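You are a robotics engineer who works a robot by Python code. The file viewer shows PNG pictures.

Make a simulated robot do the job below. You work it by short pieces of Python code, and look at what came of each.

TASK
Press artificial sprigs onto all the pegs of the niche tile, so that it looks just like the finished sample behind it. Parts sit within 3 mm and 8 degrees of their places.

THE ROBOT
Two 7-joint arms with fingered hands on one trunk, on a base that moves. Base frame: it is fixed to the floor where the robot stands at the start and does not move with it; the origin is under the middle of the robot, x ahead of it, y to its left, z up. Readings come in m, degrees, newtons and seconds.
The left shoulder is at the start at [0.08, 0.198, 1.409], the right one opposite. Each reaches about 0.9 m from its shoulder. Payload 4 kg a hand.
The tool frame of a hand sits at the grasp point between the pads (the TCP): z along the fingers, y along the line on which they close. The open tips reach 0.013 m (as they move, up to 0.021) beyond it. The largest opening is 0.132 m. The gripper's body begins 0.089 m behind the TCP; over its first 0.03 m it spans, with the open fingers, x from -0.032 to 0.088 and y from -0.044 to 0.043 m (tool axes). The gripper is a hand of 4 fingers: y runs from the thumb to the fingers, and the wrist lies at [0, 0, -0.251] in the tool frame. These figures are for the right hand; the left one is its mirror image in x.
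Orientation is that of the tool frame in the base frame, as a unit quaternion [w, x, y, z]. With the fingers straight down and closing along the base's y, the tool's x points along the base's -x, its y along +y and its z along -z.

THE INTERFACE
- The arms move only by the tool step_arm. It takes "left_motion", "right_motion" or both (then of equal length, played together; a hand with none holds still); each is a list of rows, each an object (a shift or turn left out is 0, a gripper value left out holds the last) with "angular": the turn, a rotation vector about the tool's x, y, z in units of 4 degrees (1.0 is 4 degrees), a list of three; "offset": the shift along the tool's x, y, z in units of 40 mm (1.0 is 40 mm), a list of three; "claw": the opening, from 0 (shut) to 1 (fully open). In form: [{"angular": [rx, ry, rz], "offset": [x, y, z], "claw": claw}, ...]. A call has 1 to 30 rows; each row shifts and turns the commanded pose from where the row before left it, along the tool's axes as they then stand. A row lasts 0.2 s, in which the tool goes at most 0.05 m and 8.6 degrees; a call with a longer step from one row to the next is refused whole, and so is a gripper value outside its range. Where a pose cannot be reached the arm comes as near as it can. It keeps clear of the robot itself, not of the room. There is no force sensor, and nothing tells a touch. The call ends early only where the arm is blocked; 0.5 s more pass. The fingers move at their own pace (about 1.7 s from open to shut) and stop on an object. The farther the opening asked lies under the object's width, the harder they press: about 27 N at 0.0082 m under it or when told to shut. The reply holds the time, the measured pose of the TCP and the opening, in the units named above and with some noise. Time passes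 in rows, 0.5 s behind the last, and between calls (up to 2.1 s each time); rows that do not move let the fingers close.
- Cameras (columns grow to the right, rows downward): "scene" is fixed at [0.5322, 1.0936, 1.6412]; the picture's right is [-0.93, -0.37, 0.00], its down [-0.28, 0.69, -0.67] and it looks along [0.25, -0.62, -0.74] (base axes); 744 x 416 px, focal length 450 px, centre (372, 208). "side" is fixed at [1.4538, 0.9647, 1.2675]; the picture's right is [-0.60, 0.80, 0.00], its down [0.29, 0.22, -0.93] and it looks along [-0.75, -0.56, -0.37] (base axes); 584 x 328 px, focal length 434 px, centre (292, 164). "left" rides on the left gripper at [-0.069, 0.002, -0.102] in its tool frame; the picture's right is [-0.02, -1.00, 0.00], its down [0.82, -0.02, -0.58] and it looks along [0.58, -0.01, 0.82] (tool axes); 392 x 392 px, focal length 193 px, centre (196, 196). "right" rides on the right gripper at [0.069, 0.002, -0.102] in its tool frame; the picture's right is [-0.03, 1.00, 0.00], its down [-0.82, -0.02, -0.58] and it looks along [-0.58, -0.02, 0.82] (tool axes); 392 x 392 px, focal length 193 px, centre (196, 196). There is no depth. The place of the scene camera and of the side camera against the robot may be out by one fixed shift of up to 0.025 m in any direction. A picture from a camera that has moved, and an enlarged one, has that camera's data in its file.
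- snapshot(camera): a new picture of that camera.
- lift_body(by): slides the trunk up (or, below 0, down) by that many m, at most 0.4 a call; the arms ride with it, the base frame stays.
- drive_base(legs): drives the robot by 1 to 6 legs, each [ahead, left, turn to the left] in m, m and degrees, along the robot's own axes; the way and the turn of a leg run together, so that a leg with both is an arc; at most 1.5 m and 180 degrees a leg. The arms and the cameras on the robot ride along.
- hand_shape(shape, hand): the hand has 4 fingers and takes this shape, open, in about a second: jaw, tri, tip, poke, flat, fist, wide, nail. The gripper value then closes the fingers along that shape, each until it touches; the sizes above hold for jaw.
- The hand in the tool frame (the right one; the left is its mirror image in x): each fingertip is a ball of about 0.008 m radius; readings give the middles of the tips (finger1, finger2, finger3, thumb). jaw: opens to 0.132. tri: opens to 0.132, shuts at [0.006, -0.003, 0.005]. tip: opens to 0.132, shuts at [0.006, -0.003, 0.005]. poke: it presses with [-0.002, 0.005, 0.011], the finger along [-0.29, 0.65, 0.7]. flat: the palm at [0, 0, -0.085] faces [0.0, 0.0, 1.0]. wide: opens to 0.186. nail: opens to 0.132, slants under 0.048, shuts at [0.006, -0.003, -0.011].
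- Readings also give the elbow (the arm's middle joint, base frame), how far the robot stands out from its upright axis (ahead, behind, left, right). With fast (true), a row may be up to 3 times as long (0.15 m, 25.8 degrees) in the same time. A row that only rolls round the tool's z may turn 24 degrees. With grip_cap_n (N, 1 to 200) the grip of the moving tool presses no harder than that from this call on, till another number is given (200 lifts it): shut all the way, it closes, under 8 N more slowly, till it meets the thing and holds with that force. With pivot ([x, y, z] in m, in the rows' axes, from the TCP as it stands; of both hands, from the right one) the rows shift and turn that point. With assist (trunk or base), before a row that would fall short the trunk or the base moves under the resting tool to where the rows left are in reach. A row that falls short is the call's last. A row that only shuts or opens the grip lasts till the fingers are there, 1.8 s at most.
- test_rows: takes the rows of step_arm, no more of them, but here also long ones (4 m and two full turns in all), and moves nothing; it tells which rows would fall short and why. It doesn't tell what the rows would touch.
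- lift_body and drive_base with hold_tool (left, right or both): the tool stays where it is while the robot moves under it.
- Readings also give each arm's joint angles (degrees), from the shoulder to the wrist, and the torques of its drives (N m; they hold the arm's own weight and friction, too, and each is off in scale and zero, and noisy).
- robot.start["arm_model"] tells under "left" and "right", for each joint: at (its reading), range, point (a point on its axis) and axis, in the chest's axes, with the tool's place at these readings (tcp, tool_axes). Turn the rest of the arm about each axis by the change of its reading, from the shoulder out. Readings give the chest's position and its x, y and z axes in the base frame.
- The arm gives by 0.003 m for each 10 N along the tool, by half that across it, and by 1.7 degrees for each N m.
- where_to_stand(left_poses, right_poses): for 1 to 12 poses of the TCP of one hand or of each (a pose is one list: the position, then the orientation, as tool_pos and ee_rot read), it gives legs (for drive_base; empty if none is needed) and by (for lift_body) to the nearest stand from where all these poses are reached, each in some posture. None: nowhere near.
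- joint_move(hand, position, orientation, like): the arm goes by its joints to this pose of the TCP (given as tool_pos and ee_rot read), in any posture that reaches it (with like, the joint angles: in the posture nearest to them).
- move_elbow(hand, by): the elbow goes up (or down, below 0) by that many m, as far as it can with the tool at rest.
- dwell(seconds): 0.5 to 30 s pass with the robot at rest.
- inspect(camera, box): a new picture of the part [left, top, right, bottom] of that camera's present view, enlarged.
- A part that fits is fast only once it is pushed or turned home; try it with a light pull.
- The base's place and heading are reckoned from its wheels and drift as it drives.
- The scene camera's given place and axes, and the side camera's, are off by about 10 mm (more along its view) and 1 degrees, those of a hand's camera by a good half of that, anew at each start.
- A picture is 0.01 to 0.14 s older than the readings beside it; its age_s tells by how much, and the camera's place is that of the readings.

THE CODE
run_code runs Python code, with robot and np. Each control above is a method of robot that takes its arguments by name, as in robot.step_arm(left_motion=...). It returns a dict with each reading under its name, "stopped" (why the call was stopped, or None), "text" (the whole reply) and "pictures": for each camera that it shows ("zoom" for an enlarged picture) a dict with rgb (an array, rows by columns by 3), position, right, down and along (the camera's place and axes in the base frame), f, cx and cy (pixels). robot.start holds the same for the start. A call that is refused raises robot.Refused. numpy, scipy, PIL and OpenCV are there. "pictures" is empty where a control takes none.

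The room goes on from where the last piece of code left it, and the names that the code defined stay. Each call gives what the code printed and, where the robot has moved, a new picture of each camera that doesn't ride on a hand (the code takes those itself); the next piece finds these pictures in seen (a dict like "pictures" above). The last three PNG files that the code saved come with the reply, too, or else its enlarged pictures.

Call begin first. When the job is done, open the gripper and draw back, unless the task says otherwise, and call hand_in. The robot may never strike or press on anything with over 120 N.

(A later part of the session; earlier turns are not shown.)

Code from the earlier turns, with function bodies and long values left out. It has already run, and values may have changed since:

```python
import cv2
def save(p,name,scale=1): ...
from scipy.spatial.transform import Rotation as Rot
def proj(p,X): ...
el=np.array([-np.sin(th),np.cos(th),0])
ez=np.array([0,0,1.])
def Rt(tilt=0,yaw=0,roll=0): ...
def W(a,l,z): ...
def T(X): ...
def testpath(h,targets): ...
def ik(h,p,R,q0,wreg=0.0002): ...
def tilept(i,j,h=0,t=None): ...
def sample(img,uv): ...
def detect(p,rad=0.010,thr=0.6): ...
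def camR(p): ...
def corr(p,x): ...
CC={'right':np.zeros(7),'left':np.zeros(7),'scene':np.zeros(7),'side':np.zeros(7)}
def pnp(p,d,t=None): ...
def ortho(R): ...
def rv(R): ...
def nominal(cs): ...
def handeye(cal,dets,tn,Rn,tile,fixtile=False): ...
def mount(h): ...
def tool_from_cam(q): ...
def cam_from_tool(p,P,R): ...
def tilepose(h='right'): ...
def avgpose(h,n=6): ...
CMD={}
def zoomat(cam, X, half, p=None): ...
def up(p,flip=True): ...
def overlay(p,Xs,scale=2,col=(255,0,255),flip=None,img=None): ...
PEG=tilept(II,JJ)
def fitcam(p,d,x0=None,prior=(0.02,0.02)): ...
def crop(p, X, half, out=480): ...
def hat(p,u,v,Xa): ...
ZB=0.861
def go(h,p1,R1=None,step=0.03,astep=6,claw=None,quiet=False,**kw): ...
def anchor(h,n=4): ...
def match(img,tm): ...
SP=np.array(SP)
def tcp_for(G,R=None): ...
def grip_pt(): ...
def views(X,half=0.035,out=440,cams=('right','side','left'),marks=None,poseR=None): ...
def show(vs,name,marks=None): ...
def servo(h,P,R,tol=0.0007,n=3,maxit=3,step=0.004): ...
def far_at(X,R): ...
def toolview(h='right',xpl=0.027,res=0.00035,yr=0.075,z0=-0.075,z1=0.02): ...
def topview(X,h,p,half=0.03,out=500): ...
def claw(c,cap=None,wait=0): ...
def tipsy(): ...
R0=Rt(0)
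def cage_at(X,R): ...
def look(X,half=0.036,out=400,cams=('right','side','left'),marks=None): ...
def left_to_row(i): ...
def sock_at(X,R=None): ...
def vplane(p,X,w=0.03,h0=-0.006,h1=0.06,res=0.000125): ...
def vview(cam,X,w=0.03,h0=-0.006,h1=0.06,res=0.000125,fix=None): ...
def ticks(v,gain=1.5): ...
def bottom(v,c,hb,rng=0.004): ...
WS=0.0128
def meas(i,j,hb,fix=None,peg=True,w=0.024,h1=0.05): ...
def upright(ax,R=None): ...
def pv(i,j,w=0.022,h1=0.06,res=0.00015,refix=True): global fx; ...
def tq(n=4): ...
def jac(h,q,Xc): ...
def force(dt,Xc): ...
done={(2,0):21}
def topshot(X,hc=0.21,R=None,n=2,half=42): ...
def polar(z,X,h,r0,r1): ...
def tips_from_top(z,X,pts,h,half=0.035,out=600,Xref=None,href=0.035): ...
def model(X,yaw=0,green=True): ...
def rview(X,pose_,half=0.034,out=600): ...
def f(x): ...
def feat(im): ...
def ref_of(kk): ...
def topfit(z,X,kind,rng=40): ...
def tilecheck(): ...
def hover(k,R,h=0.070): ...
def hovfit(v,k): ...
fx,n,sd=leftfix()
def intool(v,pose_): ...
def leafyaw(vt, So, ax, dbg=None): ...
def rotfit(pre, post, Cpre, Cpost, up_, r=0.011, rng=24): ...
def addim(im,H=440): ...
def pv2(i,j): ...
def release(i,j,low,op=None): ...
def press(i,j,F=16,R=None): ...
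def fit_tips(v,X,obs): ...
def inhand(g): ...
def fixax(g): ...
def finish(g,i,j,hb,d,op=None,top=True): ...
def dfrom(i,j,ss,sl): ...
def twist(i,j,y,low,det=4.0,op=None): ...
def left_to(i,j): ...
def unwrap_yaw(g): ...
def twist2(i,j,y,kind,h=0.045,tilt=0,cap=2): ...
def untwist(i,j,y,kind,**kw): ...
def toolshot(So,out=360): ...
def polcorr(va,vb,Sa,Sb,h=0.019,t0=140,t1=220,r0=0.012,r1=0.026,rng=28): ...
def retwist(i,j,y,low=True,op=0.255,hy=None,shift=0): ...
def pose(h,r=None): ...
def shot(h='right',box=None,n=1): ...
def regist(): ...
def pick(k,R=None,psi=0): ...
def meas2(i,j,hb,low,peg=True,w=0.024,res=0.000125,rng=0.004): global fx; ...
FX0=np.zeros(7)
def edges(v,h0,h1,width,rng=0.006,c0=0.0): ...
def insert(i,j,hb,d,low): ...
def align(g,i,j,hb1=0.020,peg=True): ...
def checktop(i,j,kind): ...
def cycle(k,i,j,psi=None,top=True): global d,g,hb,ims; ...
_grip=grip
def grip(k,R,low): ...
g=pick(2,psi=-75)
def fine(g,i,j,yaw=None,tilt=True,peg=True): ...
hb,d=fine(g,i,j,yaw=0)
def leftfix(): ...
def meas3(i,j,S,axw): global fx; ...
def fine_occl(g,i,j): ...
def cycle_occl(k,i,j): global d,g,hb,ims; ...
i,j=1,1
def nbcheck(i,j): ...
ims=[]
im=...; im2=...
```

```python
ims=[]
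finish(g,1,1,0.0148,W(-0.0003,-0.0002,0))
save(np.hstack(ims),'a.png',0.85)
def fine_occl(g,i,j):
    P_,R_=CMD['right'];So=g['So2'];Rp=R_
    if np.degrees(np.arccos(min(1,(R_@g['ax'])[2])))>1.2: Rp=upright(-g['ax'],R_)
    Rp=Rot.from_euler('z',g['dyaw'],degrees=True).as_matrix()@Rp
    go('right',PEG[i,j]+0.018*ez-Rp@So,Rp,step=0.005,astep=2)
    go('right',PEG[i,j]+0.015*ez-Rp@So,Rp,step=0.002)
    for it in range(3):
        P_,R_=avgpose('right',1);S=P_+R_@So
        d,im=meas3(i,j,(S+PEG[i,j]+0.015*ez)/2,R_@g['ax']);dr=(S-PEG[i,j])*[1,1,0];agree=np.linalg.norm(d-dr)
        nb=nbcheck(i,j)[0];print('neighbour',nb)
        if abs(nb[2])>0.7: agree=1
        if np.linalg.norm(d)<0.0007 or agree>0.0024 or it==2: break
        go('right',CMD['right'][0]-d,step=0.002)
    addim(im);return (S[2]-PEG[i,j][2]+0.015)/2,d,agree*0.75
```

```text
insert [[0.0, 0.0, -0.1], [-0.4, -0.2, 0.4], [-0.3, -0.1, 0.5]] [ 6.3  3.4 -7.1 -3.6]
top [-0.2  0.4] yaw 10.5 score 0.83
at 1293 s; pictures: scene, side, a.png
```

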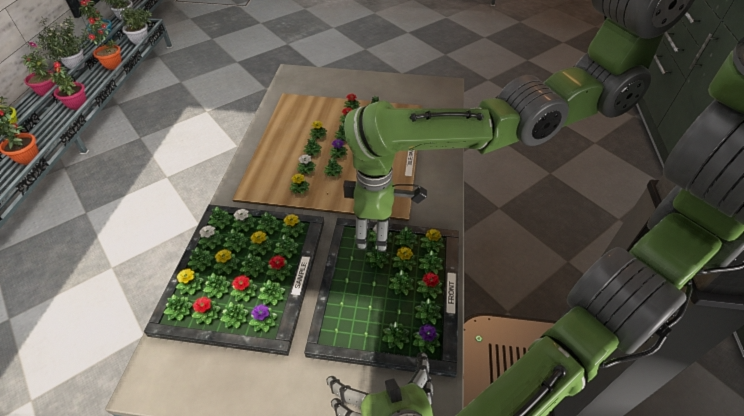

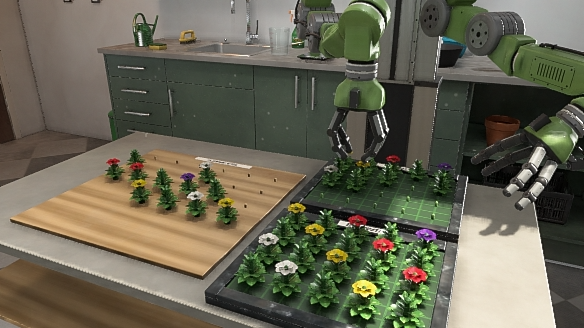

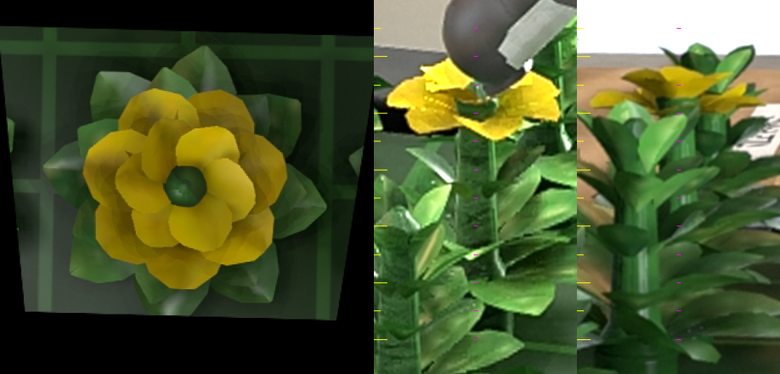

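```python
def headtwist(i,j,y,cap=2,push=0.001):
    Rg=Rt(0,y/2+8);X=PEG[i,j];op=0.2;h=0.0425
    go('right',cage_at(X+0.075*ez,Rg),Rg,step=0.02,claw=op,quiet=True);claw(op);anchor('right',1)
    go('right',cage_at(X+0.055*ez,Rg),Rg,step=0.006)
    go('right',cage_at(X+h*ez,Rg),Rg,step=0.004)
    P_,R_=servo('right',cage_at(X+h*ez,Rg),Rg,tol=0.001,n=1,maxit=2);CMD['right']=(P_,R_)
    S=R_.T@(X-P_);up_=R_.T@ez;v0=toolshot(S)
    claw(0,cap,1.5);tot=0
    for it in range(4):
        v1=toolshot(S);C,dl,sc=rotfit(v0,v1,S+0.045*up_,S+0.045*up_,up_,r=0.009,rng=40);now=y+dl+tot;print('in hand',dl,round(float(sc),2),'heading',now,tipsy()[0])
        if abs(now)<1.5 or abs(tot)>45: break
        tot-=now;go('right',CMD['right'][0],Rot.from_euler('z',tot,degrees=True).as_matrix()@R_,astep=2,quiet=True)
    t0=tq(2);go('right',P_-push*ez,step=0.001,quiet=True);print('down',np.round(T(force(tq(2)-t0,X)),1))
    addim(np.hstack([v0['rgb'],v1['rgb']]))
    release(i,j,False)
    return checktop(i,j,'F')
ims=[]
y=headtwist(1,1,10.5)
if abs(y)<3.6: press(1,1);done[(1,1)]=4
save(np.hstack(ims),'a.png',0.85)
```

```text
in hand -5.0 0.84 heading 5.5 [ 9.7  5.4 -8.1 -9.1]
in hand -5.0 0.88 heading 0.0 [ 9.7  5.4 -8.1 -9.1]
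down [-0.2  0.   0.6]
top [0.  0.4] yaw -1.5 score 0.82
press [(57.6, 0.4), (57.3, 7.5), (57.1, 13.5), (55.9, 18.7)] [-3.2 -2.4 18.7]
at 1327 s; pictures: scene, side, a.png
```

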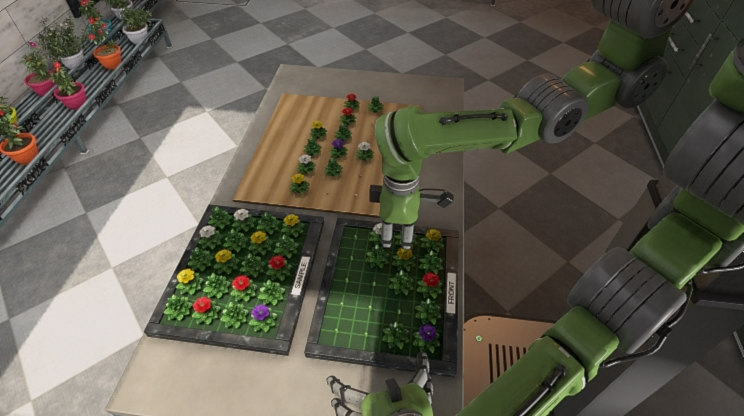

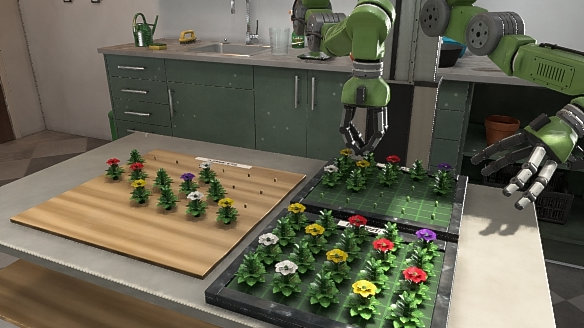

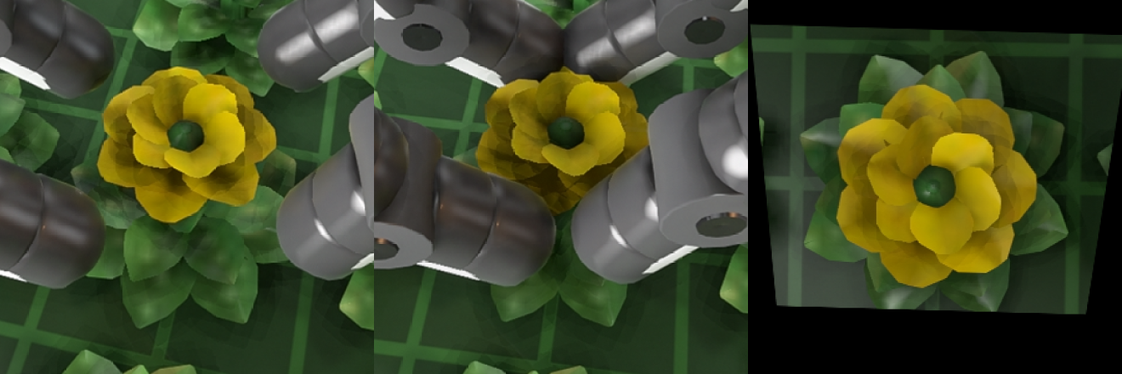

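```python
def finish(g,i,j,hb,d,op=None,top=True):
    if np.linalg.norm(d)>0.0015: print('not aligned');return
    if insert(i,j,hb,d,g['low']):
        release(i,j,g['low'],op);y=checktop(i,j,'G' if g['low'] else 'F')
        for it in range(2):
            if abs(y)<3.6 or g['low']: break
            ims.pop();y=headtwist(i,j,y);ims.pop(-2)
        if abs(y)<3.6: press(i,j);done[(i,j)]=g['k']
        pv2(i,j)
SP[3]=SP[3]-0.003*el
print(testpath('right',[(cage_at(SP[3]+0.105*ez,R0),R0),(cage_at(SP[3]+0.04*ez,R0),R0)])[:100])
cycle_occl(3,1,3)
```

```text
every row is in reach
right fingertips at the last pose, as now bent (base frame): [[0.92, 0.175, 0.
hover [ 0.6 -1.4  0. ] 0.92
grip 3 R [ 0.6  0.3 40.3] [ 6.6  6.2 -5.5 -4.9] [ 5.2  6.2 -5.5 -5.1]
petal turn 1.0 0.86
meas d [-0.  -1.1] bottom [46.  46.6] tilt [ 1.8 -2.9] peg [ 0.15 -0.2 ] scores [[29, 0, 42, 9], [20, 0, 10, 29]] 
So [ 0.1 -0.5 45.6] was [ 0.7 -0.5 44.3] leaf [[163.0, 1.4], [206.0, 0.5]] [[160.0, -1.6], [203.5, -2.0]] hand yaw -1.0 dyaw 2.8 ok True
stem d [0.2 0.4] readings [ 0.4  0.2 15. ] scores [17. 15.] fix 14 0.08
neighbour [-0.05 12.86  0.05 10.82]
insert [[-0.1, 0.1, -0.0], [-0.0, 0.2, 0.4], [-0.3, -0.1, 0.3]] [ 5.2  6.2 -5.5 -5.1]
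top [-0.4  0. ] yaw 8.0 score 0.78
in hand -14.0 0.86 heading -6.0 [ 9.9  7.1 -7.  -6. ]
in hand -15.0 0.84 heading -1.0 [ 9.9  6.8 -7.  -6. ]
down [ 0.3  0.3 -0.4]
top [0.4 0.4] yaw 2.0 score 0.81
press [(56.3, 1.2), (56.1, 7.7), (56.0, 13.3), (55.4, 18.6)] [-0.8 -3.6 18.6]
at 1413 s; pictures: scene, side, a.png
```

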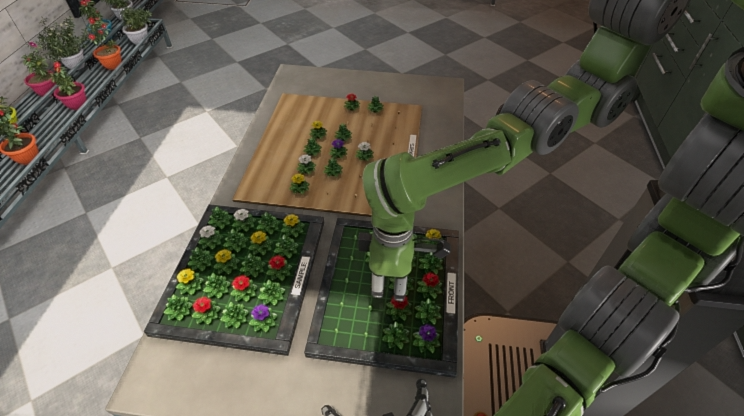

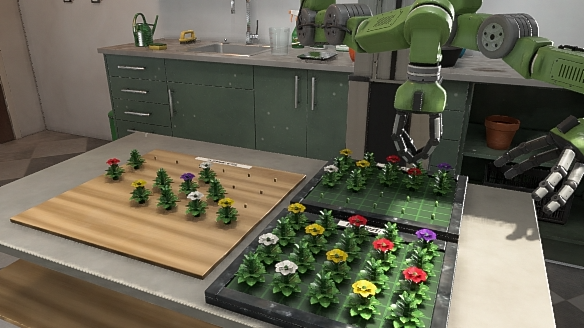

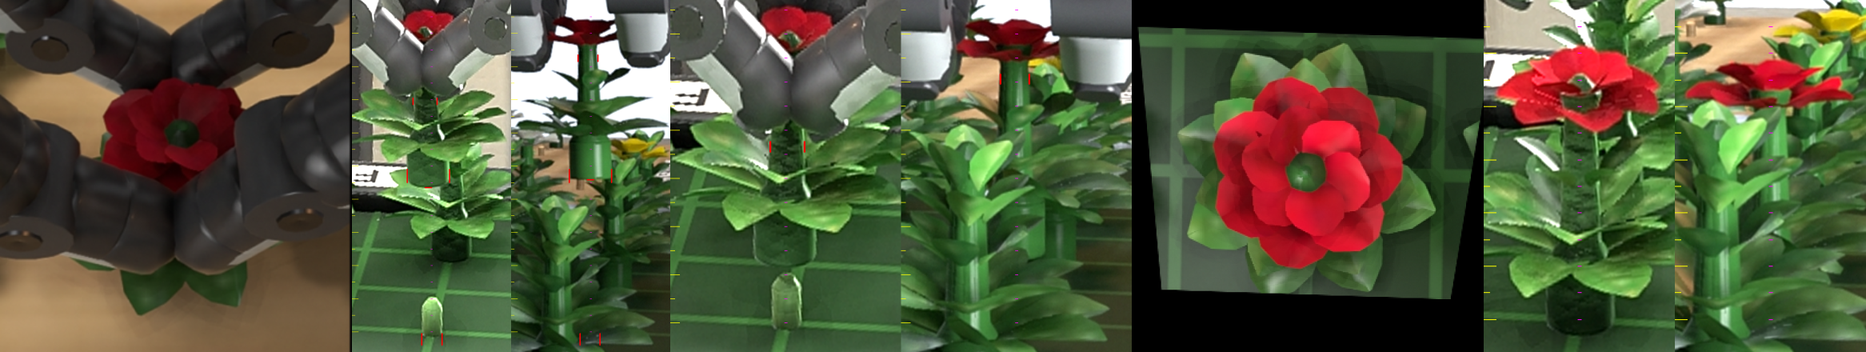

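```python
print(testpath('right',[(cage_at(SP[1]+0.105*ez,R0),R0),(cage_at(SP[1]+0.016*ez,R0),R0)])[:100])
cycle(1,2,3)
```

```text
every row is in reach
right fingertips at the last pose, as now bent (base frame): [[0.87, 0.094, 0.
hover [-0.6 -0.2  0. ] 0.86
grip 1 G [-0.2 -0.5 15.7] [ 19.   19.4 -20.2 -20.1] [ 19.   19.4 -20.2 -20.1]
meas d [ 1.7 -1.3] bottom [18.4 18.9] tilt [-1. -1.] peg [ 0.2  -0.25] scores [[10, 29, 9, 7], [25, 14, 13, 11]] 
So [-1.1 -1.4 22.4] was [-0.3  0.4 20.7] leaf [[150.5, -11.1], [192.0, -13.5]] [[147.0, -14.6], [188.5, -17.0]] hand yaw 12.4 dyaw 3.4 ok True
green: side tilt -0.9 leaf [-14.1 -17.5] dyaw 3.4 True
meas d [-1.4  0.1] bottom [13.4 14.5] tilt [3.  0.5] peg [ 0.2  -0.25] scores [[24, 29, 11, 6], [21, 14, 17, 12]] 
meas d [-0.3  0.1] bottom [14.7 14.1] tilt [ 3.9 -0.6] peg [ 0.2 -0.3] scores [[22, 29, 10, 6], [12, 13, 6, 17]] nofix
by readings [ 0.7 -1.  13.7]
insert [[-1.2, 0.5, 1.7], [-1.2, 0.5, 0.5], [-0.8, 0.4, 0.5]] [ 19.   18.4 -18.7 -20.2]
top [-1.   0.6] yaw -5.0 score 0.6
at 1471 s; pictures: scene, side, a.png
```

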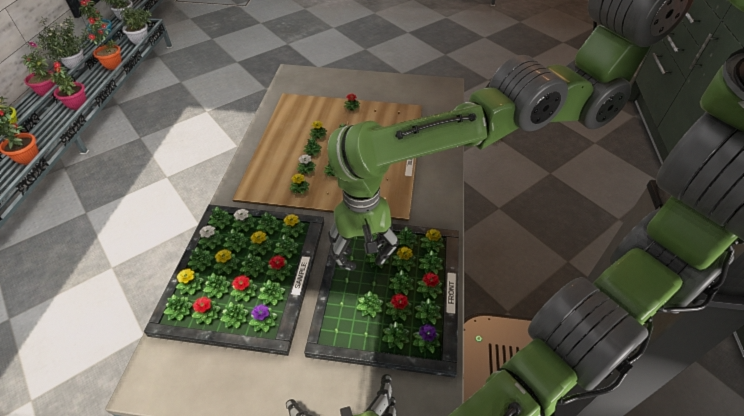

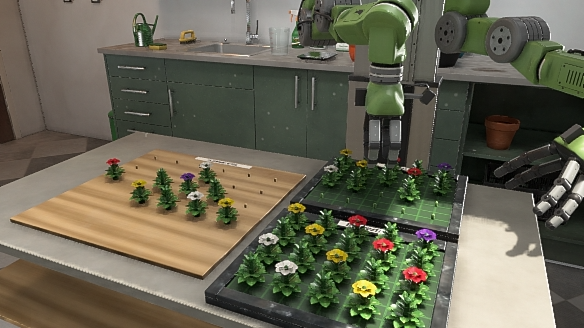

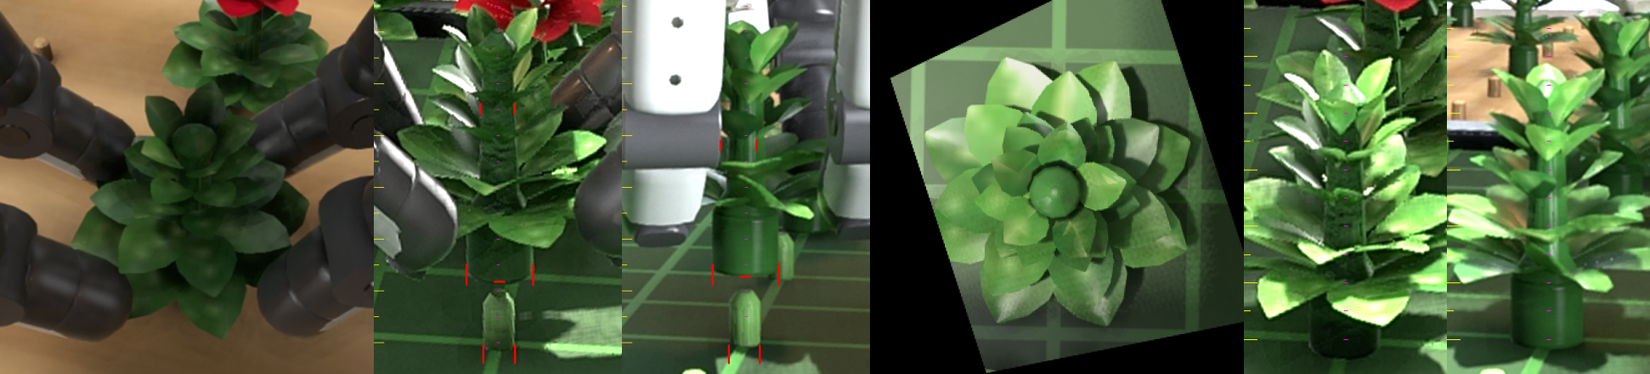

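```python
ims=[]
y=retwist(2,3,-5.0,hy=10,op=0.28)
if abs(y)<3.6: press(2,3);done[(2,3)]=1
save(np.hstack(ims),'a.png',0.8)
```

```text
force open [ 0.1  0.4 -0.3]
[ 20.1  18.4 -19.2 -20.6] (np.float64(0.5), 0.7543495297431946)
pull 0.003 [1.1 0.8 0.7] 0.9
pull 0.005 [0.1 0.2 0.5] 4.9
in hand 0.0 0.78 heading -5.0 [ 20.1  18.3 -19.2 -20.5]
in hand -1.0 0.76 heading -1.0 [ 20.1  18.8 -19.2 -20.2]
down (np.float64(-2.0), 0.7831575870513916) [0.  1.3 2.4]
top [-0.8  1.2] yaw -1.0 score 0.58
press [(57.1, 2.5), (56.8, 9.9), (56.7, 13.7), (54.6, 18.9)] [-2.4 -2.1 18.9]
at 1523 s; pictures: scene, side, a.png
```

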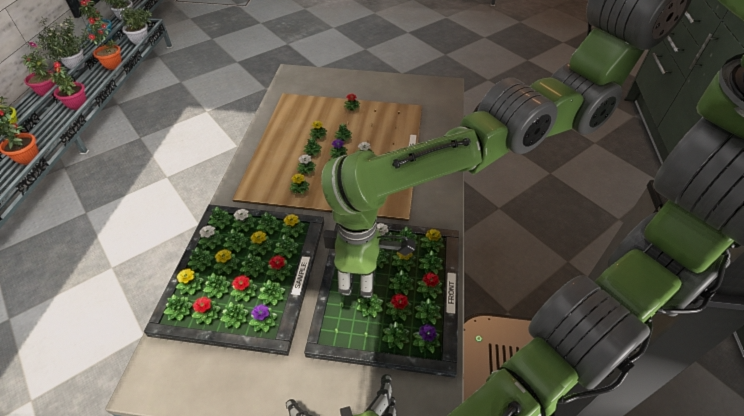

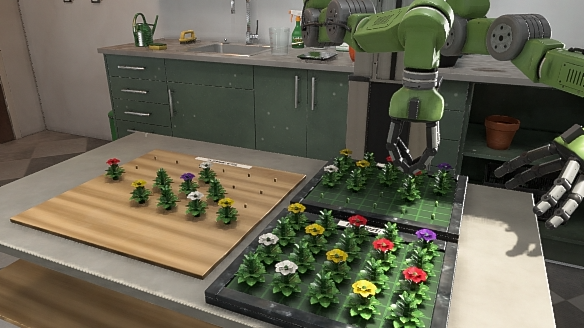

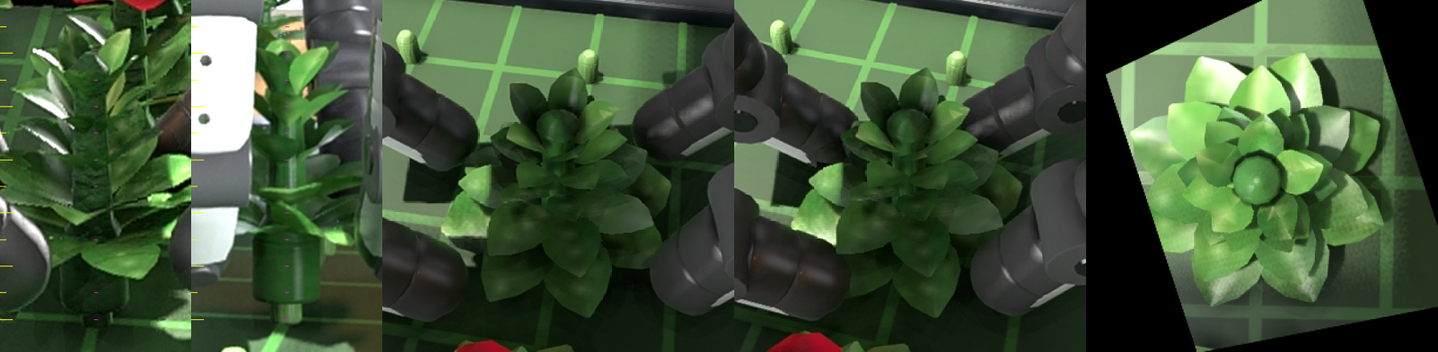

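```python
SP[18]=W(1.0277,0.2105,ZB)
print(testpath('right',[(cage_at(SP[18]+0.105*ez,R0),R0),(cage_at(SP[18]+0.04*ez,R0),R0)])[:100])
cycle_occl(18,2,2)
```

```text
every row is in reach
right fingertips at the last pose, as now bent (base frame): [[0.926, 0.454, 0
hover [0. 1. 0.] 0.86
grip 18 Y [-0.7 -1.1 41.9] [ 8.7  8.  -3.9 -2.7] [ 8.7 10.2 -3.9 -2.7]
petal turn -12.0 0.78
meas d [ 0.1 -1.2] bottom [48.3 48.3] tilt [-1.3  1.8] peg [ 0.15 -0.2 ] scores [[15, 0, 29, 14], [11, 0, 18, 30]] nofix
So [-0.9  0.7 46.1] was [-0.5  1.2 45.9] leaf [[147.0, -14.6], [193.5, -12.0]] [[150.0, -11.6], [196.0, -9.5]] hand yaw 13.5 dyaw -2.9 ok True
stem d [-0.3  0.3] readings [-0.3 -0.2 14.3] scores [15. 18.] fix 3 0
neighbour [ 0.05  8.95 -0.25  8.17]
insert [[-0.2, -0.0, 0.8], [-0.2, 0.1, 0.1], [-0.2, 0.2, 0.3]] [ 9.1  8.7 -4.3 -2.7]
top [-1.2 -0.2] yaw -6.0 score 0.73
in hand 5.0 0.86 heading -1.0 [10.2  8.3 -7.2 -5.1]
down [-0.8 -0.2  1.8]
top [-1.   1.2] yaw -6.5 score 0.73
in hand -2.0 0.86 heading -8.5 [ 7.1  8.5 -8.8 -5.3]
in hand -2.0 0.81 heading 0.0 [ 7.1  8.5 -8.8 -5.3]
down [-0.3 -0.   1. ]
top [-1.8  0.2] yaw -4.5 score 0.74
at 1614 s; pictures: scene, side, a.png
```

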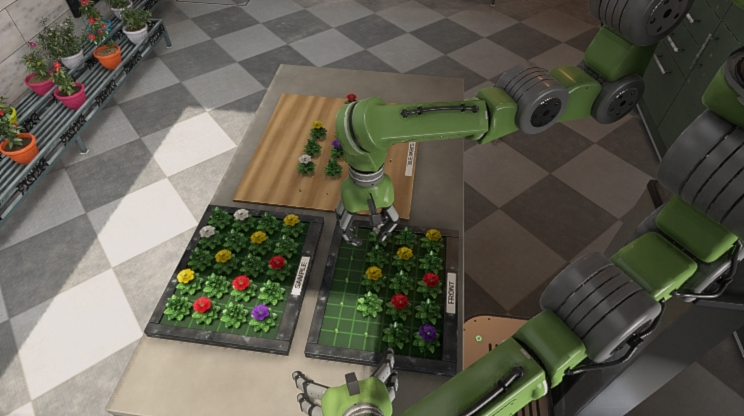

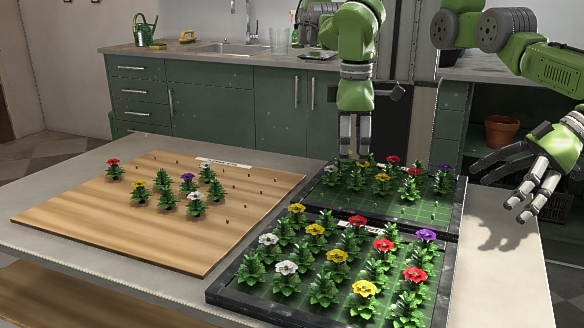

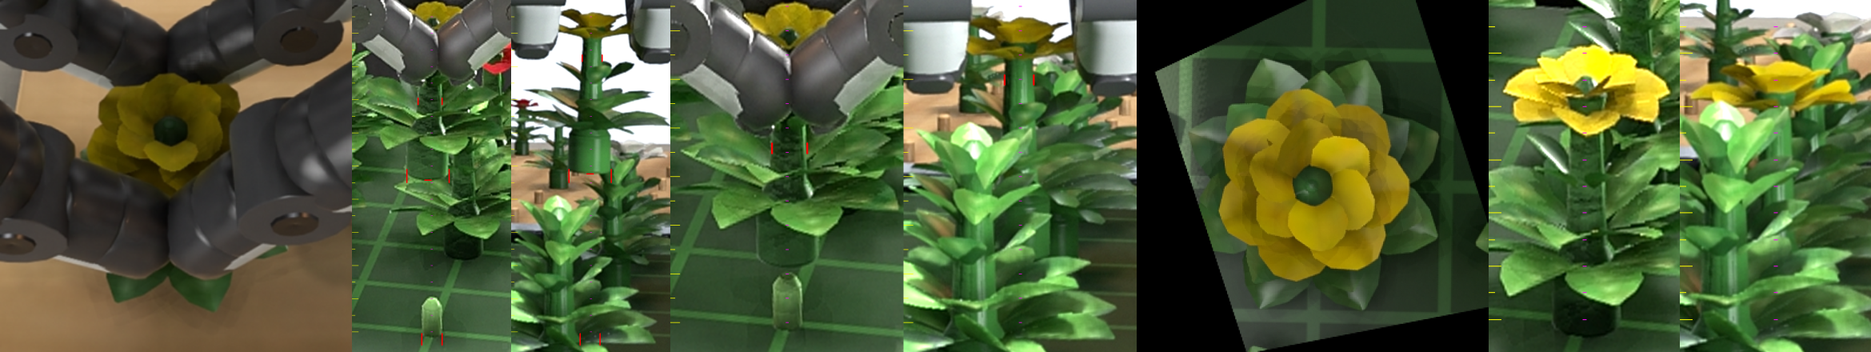

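```python
ims=[]
y=headtwist(2,2,-7.5)
if abs(y)<4.1: press(2,2);done[(2,2)]=18
save(np.hstack(ims),'a.png',0.7)
```

```text
in hand 6.0 0.82 heading -1.5 [ 8.1  8.9 -8.9 -5.9]
in hand 6.0 0.8 heading 0.0 [ 8.1  8.9 -8.9 -5.9]
down [-0.1  0.   1.4]
top [-0.8 -0. ] yaw 6.0 score 0.77
at 1634 s; pictures: scene, side, a.png
```

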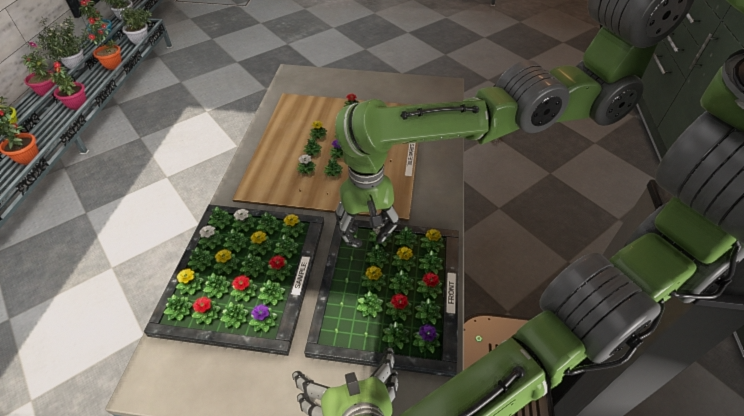

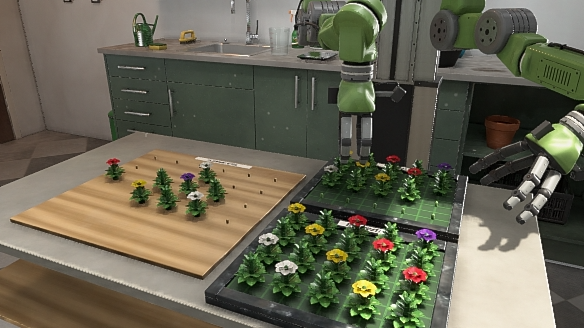

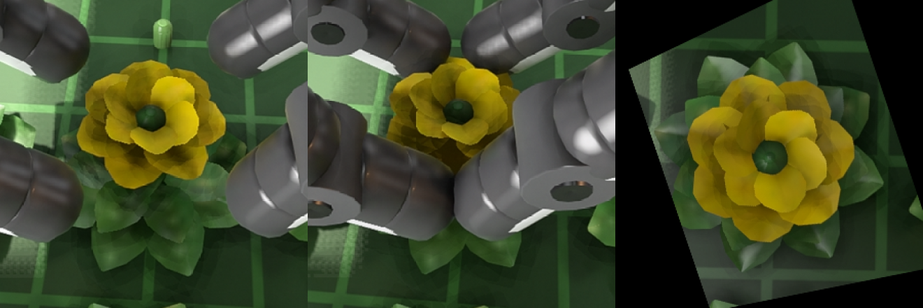

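```python
def headtwist(i,j,y):
    Rg=Rt(0,y/2+8);X=PEG[i,j];op=0.2;h=0.043
    go('right',cage_at(X+0.075*ez,Rg),Rg,step=0.02,claw=op,quiet=True);claw(op);anchor('right',1)
    go('right',cage_at(X+0.055*ez,Rg),Rg,step=0.006)
    go('right',cage_at(X+h*ez,Rg),Rg,step=0.004)
    P_,R_=servo('right',cage_at(X+h*ez,Rg),Rg,tol=0.001,n=1,maxit=2);CMD['right']=(P_,R_)
    S=R_.T@(X-P_);up_=R_.T@ez;v0=toolshot(S)
    claw(0,2,1.5);claw(0,8,0.5);tot=0
    def now_():
        v1=toolshot(S);C,dl,sc=rotfit(v0,v1,S+0.045*up_,S+0.045*up_,up_,r=0.009,rng=40);return y+dl+tot,dl,sc,v1
    for it in range(4):
        now,dl,sc,v1=now_();print('in hand',dl,round(float(sc),2),'heading',now,tipsy()[0])
        if abs(now)<1.1 or abs(tot)>45: break
        tot-=now;go('right',CMD['right'][0],Rot.from_euler('z',tot,degrees=True).as_matrix()@R_,astep=2,quiet=True)
    t0=tq(2)
    for dz in [0.002,0.0035,0.005,0.0065]:
        go('right',P_-dz*ez,step=0.001,quiet=True);f_=T(force(tq(2)-t0,X))
        if f_[2]>3.8: break
    print('down',dz,np.round(f_,1),now_()[0])
    addim(np.hstack([v0['rgb'],v1['rgb']]))
    release(i,j,False)
    return checktop(i,j,'F')
ims=[]
y=headtwist(2,2,6.0)
if abs(y)<4.1: press(2,2);done[(2,2)]=18
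save(np.hstack(ims),'a.png',0.7)
```

```text
in hand -19.0 0.75 heading -13.0 [ 7.1  4.7 -7.2 -4. ]
in hand -19.0 0.73 heading 0.0 [ 7.1  4.7 -7.2 -4. ]
down 0.005 [-0.8  1.5  5.5] 0.0
top [-1.4  0.8] yaw 0.0 score 0.75
press [(57.0, 0.6), (56.7, 7.2), (56.6, 12.7), (55.8, 18.3)] [-3.8 -2.2 18.3]
at 1681 s; pictures: scene, side, a.png
```

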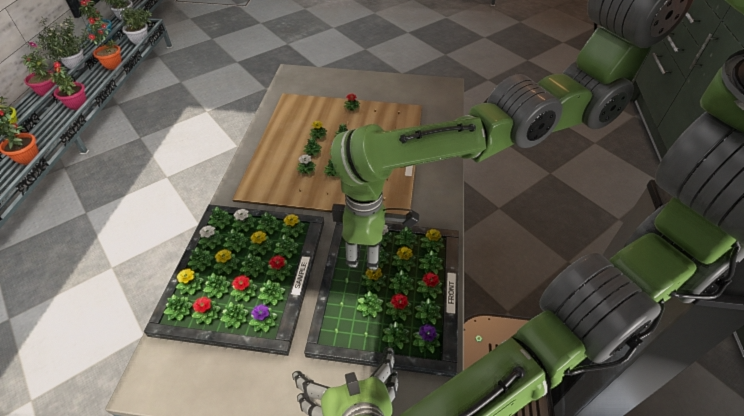

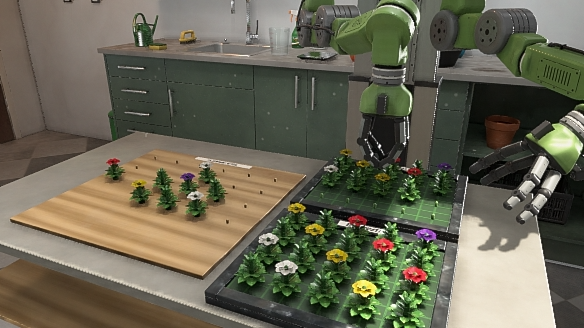

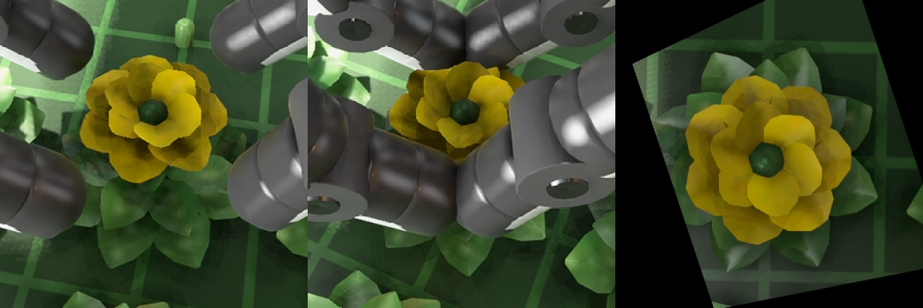

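```python
_insert=insert
def insert(i,j,hb,d,low):
    t0=tq(2);base=CMD['right'][0]-d
    if not _insert(i,j,hb,d,low): return False
    if not low:
        for h in [-0.0015,-0.003,-0.0045]:
            go('right',base-(hb-h)*ez,step=0.001,quiet=True);f_=T(force(tq(2)-t0,PEG[i,j]))
            if f_[2]>3.8: break
        print('seat',h,np.round(f_,1))
    return True
_align2=align
def align(g,i,j,hb1=0.020,peg=True):
    _align2(g,i,j,hb1,peg)
    if not g['low']:
        a_,sc_=unwrap_yaw(g);R_=CMD['right'][1];hy=np.degrees(np.arctan2(*T(-R_[:,0])[1::-1]))
        g['dyaw']=0.4*g['dyaw']+0.6*(-(a_+hy));print('dyaw used',round(g['dyaw'],1))
    return g
SP[0]=SP[0]-0.005*el
print(testpath('right',[(cage_at(SP[0]+0.105*ez,R0),R0),(cage_at(SP[0]+0.04*ez,R0),R0),(cage_at(SP[0]+0.105*ez,R0),R0),(cage_at(PEG[2,4]+0.11*ez,R0),R0),(cage_at(PEG[2,4]+0.04*ez,R0),R0)])[:100])
cycle(0,2,4)
```

```text
every row is in reach
right fingertips at the last pose, as now bent (base frame): [[0.645, 0.748, 0
hover [ 1.9 -0.7  0. ] 0.92
grip 0 R [ 0.6  0.8 41.5] [ 6.2  8.7 -5.2 -6.2] [ 6.2  8.7 -5.2 -6.2]
petal turn 18.0 0.8
meas d [2.1 0.3] bottom [18.9 19.9] tilt [-0.5  3.2] peg [ 0.25 -0.35] scores [[21, 28, 17, 9], [22, 17, 20, 25]] 
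So [-1.4  0.7 46.9] was [ 0.7 -1.1 45.5] leaf [[176.5, 14.9], [223.0, 17.5]] [[180.0, 18.4], [224.5, 19.0]] hand yaw -16.1 dyaw -2.6 ok True
dyaw used -2.2
meas d [1.1 0.7] bottom [16.1 16.6] tilt [ 0.5 -3.1] peg [ 0.25 -0.25] scores [[22, 28, 21, 14], [19, 14, 19, 16]] 
meas d [-0.5 -0.5] bottom [15.4 15.7] tilt [ 0.1 -3.2] peg [ 0.25 -0.25] scores [[22, 29, 13, 14], [16, 23, 23, 17]] 
by readings [-1.4 -0.1 15. ]
insert [[-0.3, -0.1, 0.1], [-0.1, -0.1, 0.1], [0.1, 0.1, -0.1]] [ 7.   8.7 -4.4 -5.4]
seat -0.003 [-0.7  1.4  3.9]
top [-0.4  0.4] yaw 1.5 score 0.61
press [(56.5, 1.9), (56.3, 8.0), (56.2, 12.9), (56.0, 18.0)] [-0.8 -3.  18. ]
at 1758 s; pictures: scene, side, a.png
```

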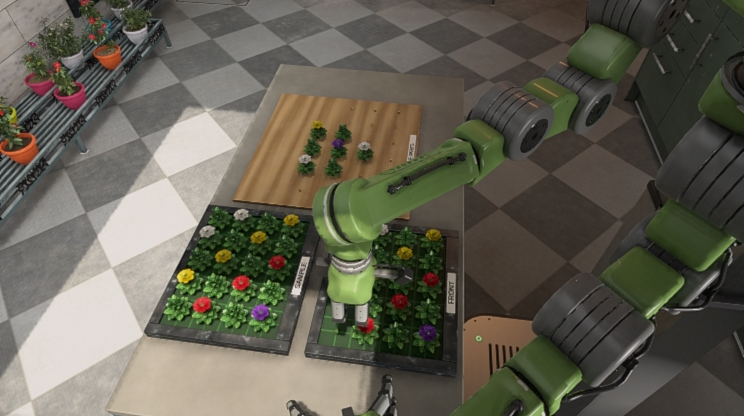

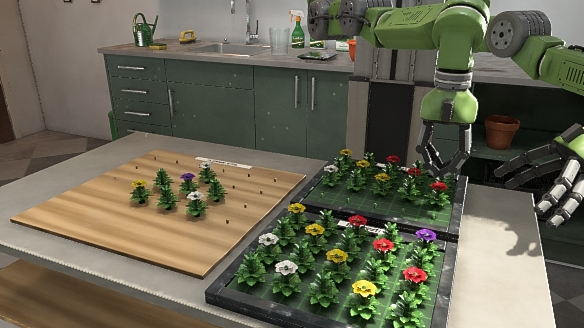

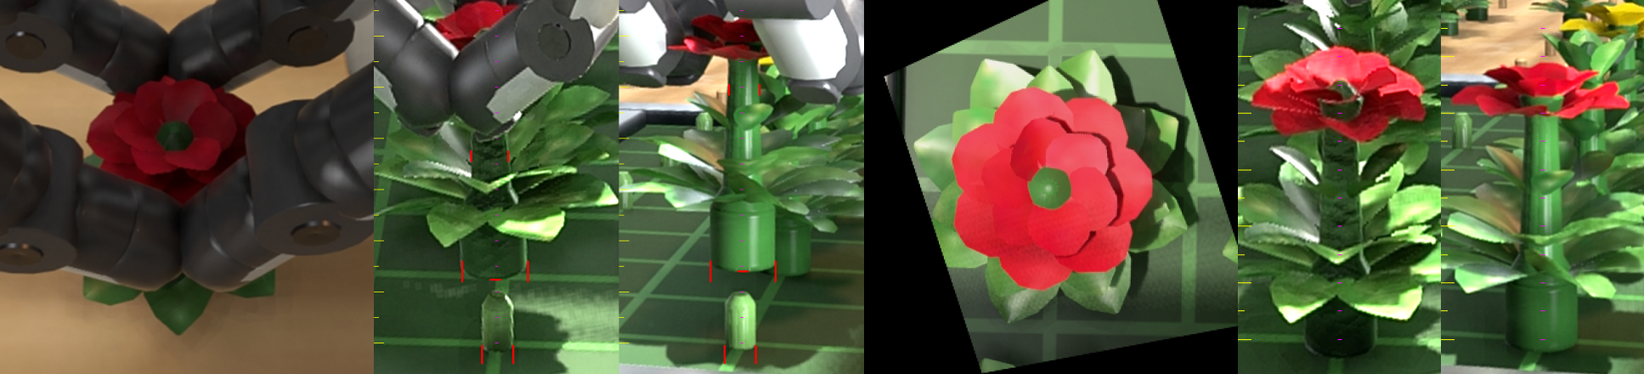

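```python
SP[7]=SP[7]-0.003*el
cycle(7,3,0)
```

```text
hover [0.3 2.  0. ] 0.87
grip 7 G [ 0.   0.3 16.2] [ 19.7  18.9 -19.1 -19.7] [ 19.7  18.9 -19.1 -19. ]
meas d [1.9 0.5] bottom [17.8 19.8] tilt [-0.3 -1.6] peg [ 0.  -1.2] scores [[21, 25, 27, 8], [23, 6, 35, 18]] nofix
So [-1.1 -0.1 21.8] was [ 0.1 -0.3 21.2] leaf [[149.0, -12.6], [188.0, -17.5]] [[149.0, -12.6], [186.5, -19.0]] hand yaw 14.8 dyaw 1.0 ok True
green: side tilt -1.4 leaf [-12.1 -19. ] dyaw 0.7 True
meas d [-0.8 -0.3] bottom [14.9 12.6] tilt [-2.6 -1.8] peg [ 0.  -1.6] scores [[20, 28, 13, 6], [25, 8, 42, 5]] nofix
meas d [-0.2  0.2] bottom [14.5 12.6] tilt [-2.3 -1.8] peg [ 0.   -1.25] scores [[20, 28, 11, 7], [22, 6, 45, 5]] nofix
by readings [ 1.3  0.5 13.9]
insert [[-1.0, 0.6, -0.4], [-1.0, 1.2, 0.0], [-1.0, 1.3, 2.4]] [ 19.5  19.1 -18.6 -18. ]
top [-0.6  0.6] yaw -2.0 score 0.77
press [(57.8, 0.2), (55.7, 6.9), (55.8, 10.7), (55.6, 16.3)] [-1.2 -1.5 16.3]
at 1828 s; pictures: scene, side, a.png
```

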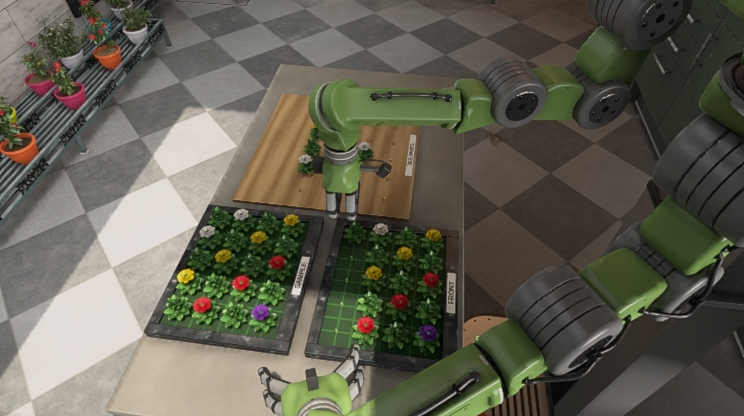

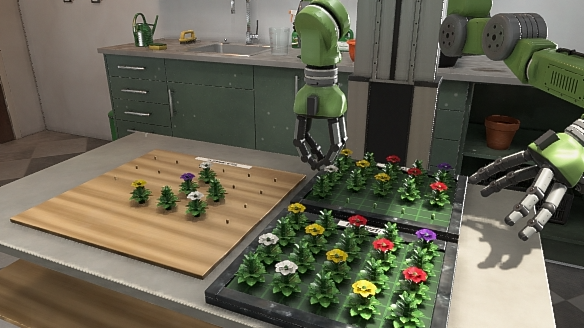

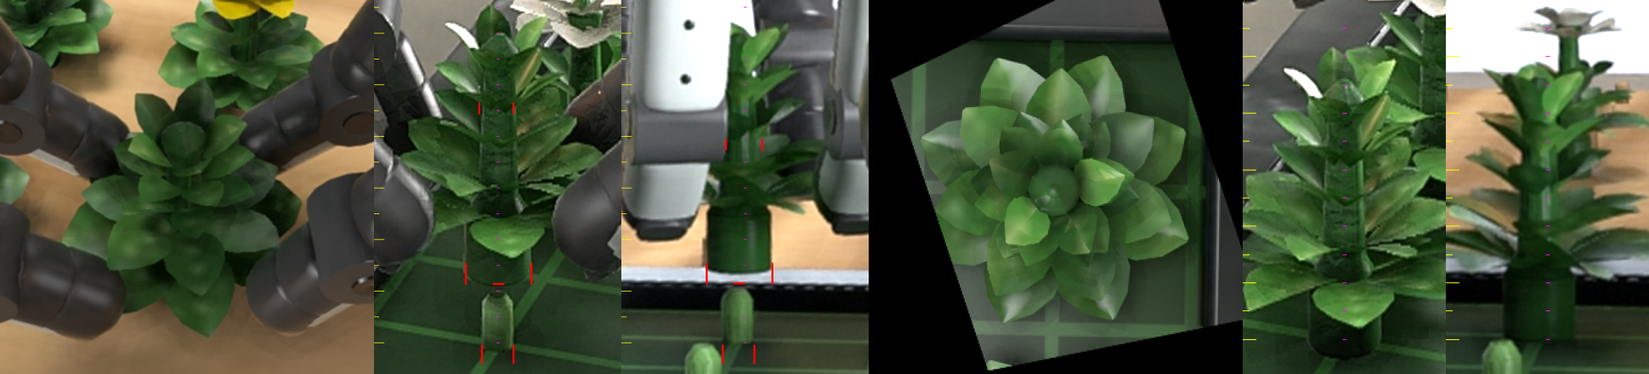

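```python
def grip(k,R,low):
    if low: claw(0.272)
    return _grip(k,R,low)
cycle(15,3,2,psi=13)
```

```text
hover [-0.4  0.6  0. ] 0.91
grip 15 G [ 0.5 -1.  16.7] [ 19.4  19.9 -18.7 -18.8] [ 19.4  20.  -18.7 -19. ]
meas d [ 1.5 -1. ] bottom [18.6 19.9] tilt [ 0.8 -1.2] peg [ 0.1 -1.3] scores [[6, 28, 14, 7], [12, 9, 12, 11]] nofix
So [-0.6  0.6 22.5] was [ 0.2  1.1 21.7] leaf [[148.5, -13.1], [190.0, -15.5]] [[149.5, -12.1], [190.0, -15.5], [190.5, -15.0]] hand yaw 14.6 dyaw -0.4 ok False
green: side tilt -1.3 leaf [-12.1 -15. ] dyaw -1.1 True
meas d [-0.7  0.4] bottom [15.2 15.6] tilt [-0.1 -0. ] peg [ 0.15 -1.35] scores [[8, 29, 15, 7], [19, 10, 12, 7]] nofix
by readings [-1.2  1.7 15. ]
insert [[0.7, 0.8, 0.1], [0.5, 1.5, 0.8], [1.0, 1.0, 1.5]] [ 19.4  19.9 -18.1 -19.2]
top [-0.8  0.4] yaw -0.5 score 0.73
press [(57.4, 2.3), (55.6, 8.4), (55.4, 12.2), (56.3, 18.6)] [-3.5 -1.  18.6]
at 1900 s; pictures: scene, side, a.png
```

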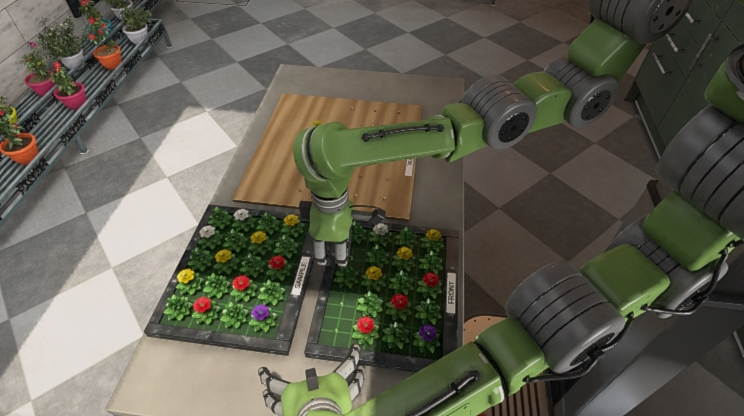

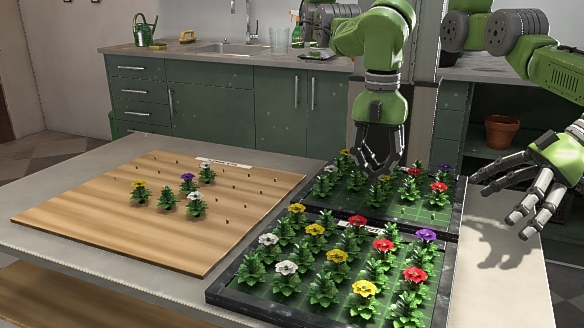

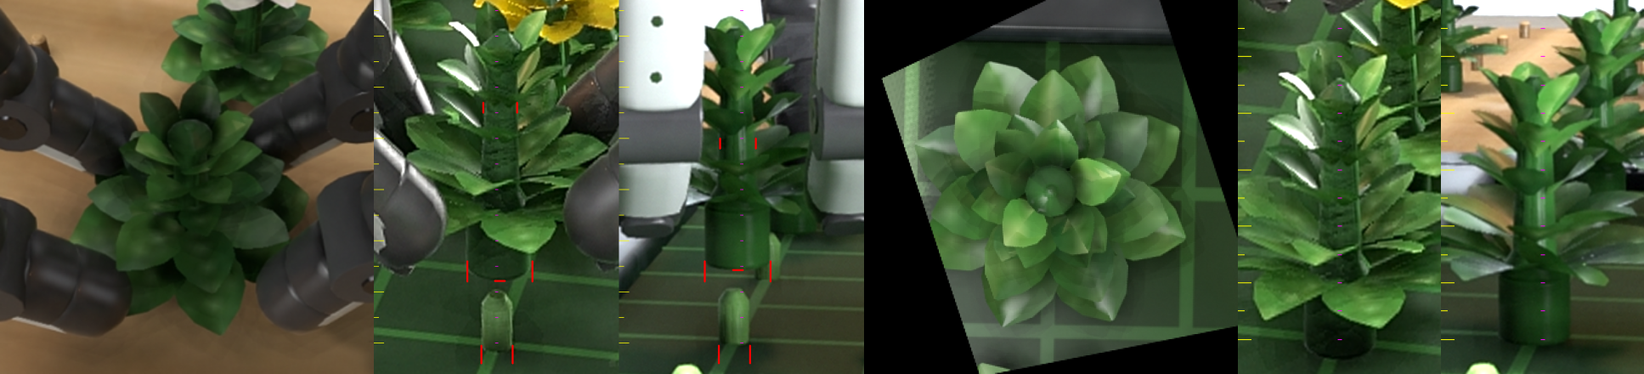

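```python
import inspect as _i
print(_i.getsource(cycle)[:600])
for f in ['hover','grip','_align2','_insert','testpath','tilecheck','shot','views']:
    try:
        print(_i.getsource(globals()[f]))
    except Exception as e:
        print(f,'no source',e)
print([ (k,np.round(T(SP[k]),4)) for k in (6,10,11,12,14)], done)
s=robot.snapshot(camera='scene')['pictures']['scene']
from PIL import Image
Image.fromarray(s['rgb']).resize((1488,832)).save('a.png')
```

```text
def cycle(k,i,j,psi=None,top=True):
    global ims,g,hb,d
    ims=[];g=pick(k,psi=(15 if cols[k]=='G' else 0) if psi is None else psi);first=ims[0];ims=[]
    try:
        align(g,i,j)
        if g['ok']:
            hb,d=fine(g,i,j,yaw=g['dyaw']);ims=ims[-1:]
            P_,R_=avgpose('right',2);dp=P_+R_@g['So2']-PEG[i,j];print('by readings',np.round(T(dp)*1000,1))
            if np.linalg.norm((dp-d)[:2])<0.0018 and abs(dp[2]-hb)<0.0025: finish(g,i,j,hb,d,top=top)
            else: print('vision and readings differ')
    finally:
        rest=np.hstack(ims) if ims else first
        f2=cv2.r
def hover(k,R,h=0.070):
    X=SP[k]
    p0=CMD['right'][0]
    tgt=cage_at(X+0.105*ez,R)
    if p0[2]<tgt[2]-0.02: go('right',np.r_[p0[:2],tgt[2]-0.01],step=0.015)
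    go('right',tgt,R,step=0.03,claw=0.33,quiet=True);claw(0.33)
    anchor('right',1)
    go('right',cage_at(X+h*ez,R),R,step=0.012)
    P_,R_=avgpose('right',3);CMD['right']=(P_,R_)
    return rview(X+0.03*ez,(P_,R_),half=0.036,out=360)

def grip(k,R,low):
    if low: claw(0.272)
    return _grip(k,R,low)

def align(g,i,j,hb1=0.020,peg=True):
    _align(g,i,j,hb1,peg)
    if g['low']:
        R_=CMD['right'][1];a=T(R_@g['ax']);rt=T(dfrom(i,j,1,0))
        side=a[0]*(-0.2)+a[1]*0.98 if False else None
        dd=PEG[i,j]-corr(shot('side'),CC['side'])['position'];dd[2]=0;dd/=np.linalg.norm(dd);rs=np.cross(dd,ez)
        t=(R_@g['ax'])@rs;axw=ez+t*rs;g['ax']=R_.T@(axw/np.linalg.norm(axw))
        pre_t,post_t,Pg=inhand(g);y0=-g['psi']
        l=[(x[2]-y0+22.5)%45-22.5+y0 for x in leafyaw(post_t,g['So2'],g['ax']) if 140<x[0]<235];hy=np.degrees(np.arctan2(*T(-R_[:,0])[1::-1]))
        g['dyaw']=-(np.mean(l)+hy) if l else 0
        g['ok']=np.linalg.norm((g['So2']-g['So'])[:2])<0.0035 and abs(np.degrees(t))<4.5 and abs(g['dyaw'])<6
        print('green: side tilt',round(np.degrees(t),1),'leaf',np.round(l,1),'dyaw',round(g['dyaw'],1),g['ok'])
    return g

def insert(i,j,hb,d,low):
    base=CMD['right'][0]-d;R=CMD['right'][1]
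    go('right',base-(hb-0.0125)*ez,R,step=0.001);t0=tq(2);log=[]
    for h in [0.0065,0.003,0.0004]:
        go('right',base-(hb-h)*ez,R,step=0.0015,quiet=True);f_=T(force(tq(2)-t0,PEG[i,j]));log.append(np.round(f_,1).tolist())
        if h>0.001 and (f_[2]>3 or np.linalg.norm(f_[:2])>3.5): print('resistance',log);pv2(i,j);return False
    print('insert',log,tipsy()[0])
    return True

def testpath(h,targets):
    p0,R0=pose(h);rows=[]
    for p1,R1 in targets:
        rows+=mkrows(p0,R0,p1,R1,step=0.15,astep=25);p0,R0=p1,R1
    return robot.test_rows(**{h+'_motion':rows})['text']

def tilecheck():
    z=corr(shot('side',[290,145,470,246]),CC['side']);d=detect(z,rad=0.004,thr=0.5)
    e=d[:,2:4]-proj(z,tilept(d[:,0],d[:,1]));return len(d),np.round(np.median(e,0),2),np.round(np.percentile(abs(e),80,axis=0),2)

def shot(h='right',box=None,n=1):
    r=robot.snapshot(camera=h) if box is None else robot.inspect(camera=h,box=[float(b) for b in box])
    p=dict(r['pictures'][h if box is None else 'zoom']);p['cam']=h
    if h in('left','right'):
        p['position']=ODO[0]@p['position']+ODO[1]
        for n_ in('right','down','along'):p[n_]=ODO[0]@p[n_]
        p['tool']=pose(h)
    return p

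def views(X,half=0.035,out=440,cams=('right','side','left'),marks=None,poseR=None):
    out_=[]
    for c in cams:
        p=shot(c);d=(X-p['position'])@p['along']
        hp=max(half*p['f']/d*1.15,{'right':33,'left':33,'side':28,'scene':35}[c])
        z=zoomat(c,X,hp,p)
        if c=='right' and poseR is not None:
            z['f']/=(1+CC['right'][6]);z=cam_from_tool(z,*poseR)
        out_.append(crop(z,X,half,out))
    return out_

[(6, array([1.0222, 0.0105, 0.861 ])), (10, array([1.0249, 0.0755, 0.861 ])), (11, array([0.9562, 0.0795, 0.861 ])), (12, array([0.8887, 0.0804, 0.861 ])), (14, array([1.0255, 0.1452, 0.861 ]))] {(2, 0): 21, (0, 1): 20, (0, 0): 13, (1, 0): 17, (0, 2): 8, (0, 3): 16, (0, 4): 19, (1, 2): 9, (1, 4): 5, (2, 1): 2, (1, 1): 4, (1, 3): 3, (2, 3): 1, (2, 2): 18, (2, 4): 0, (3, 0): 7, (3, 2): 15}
at 1900 s; pictures: a.png
```

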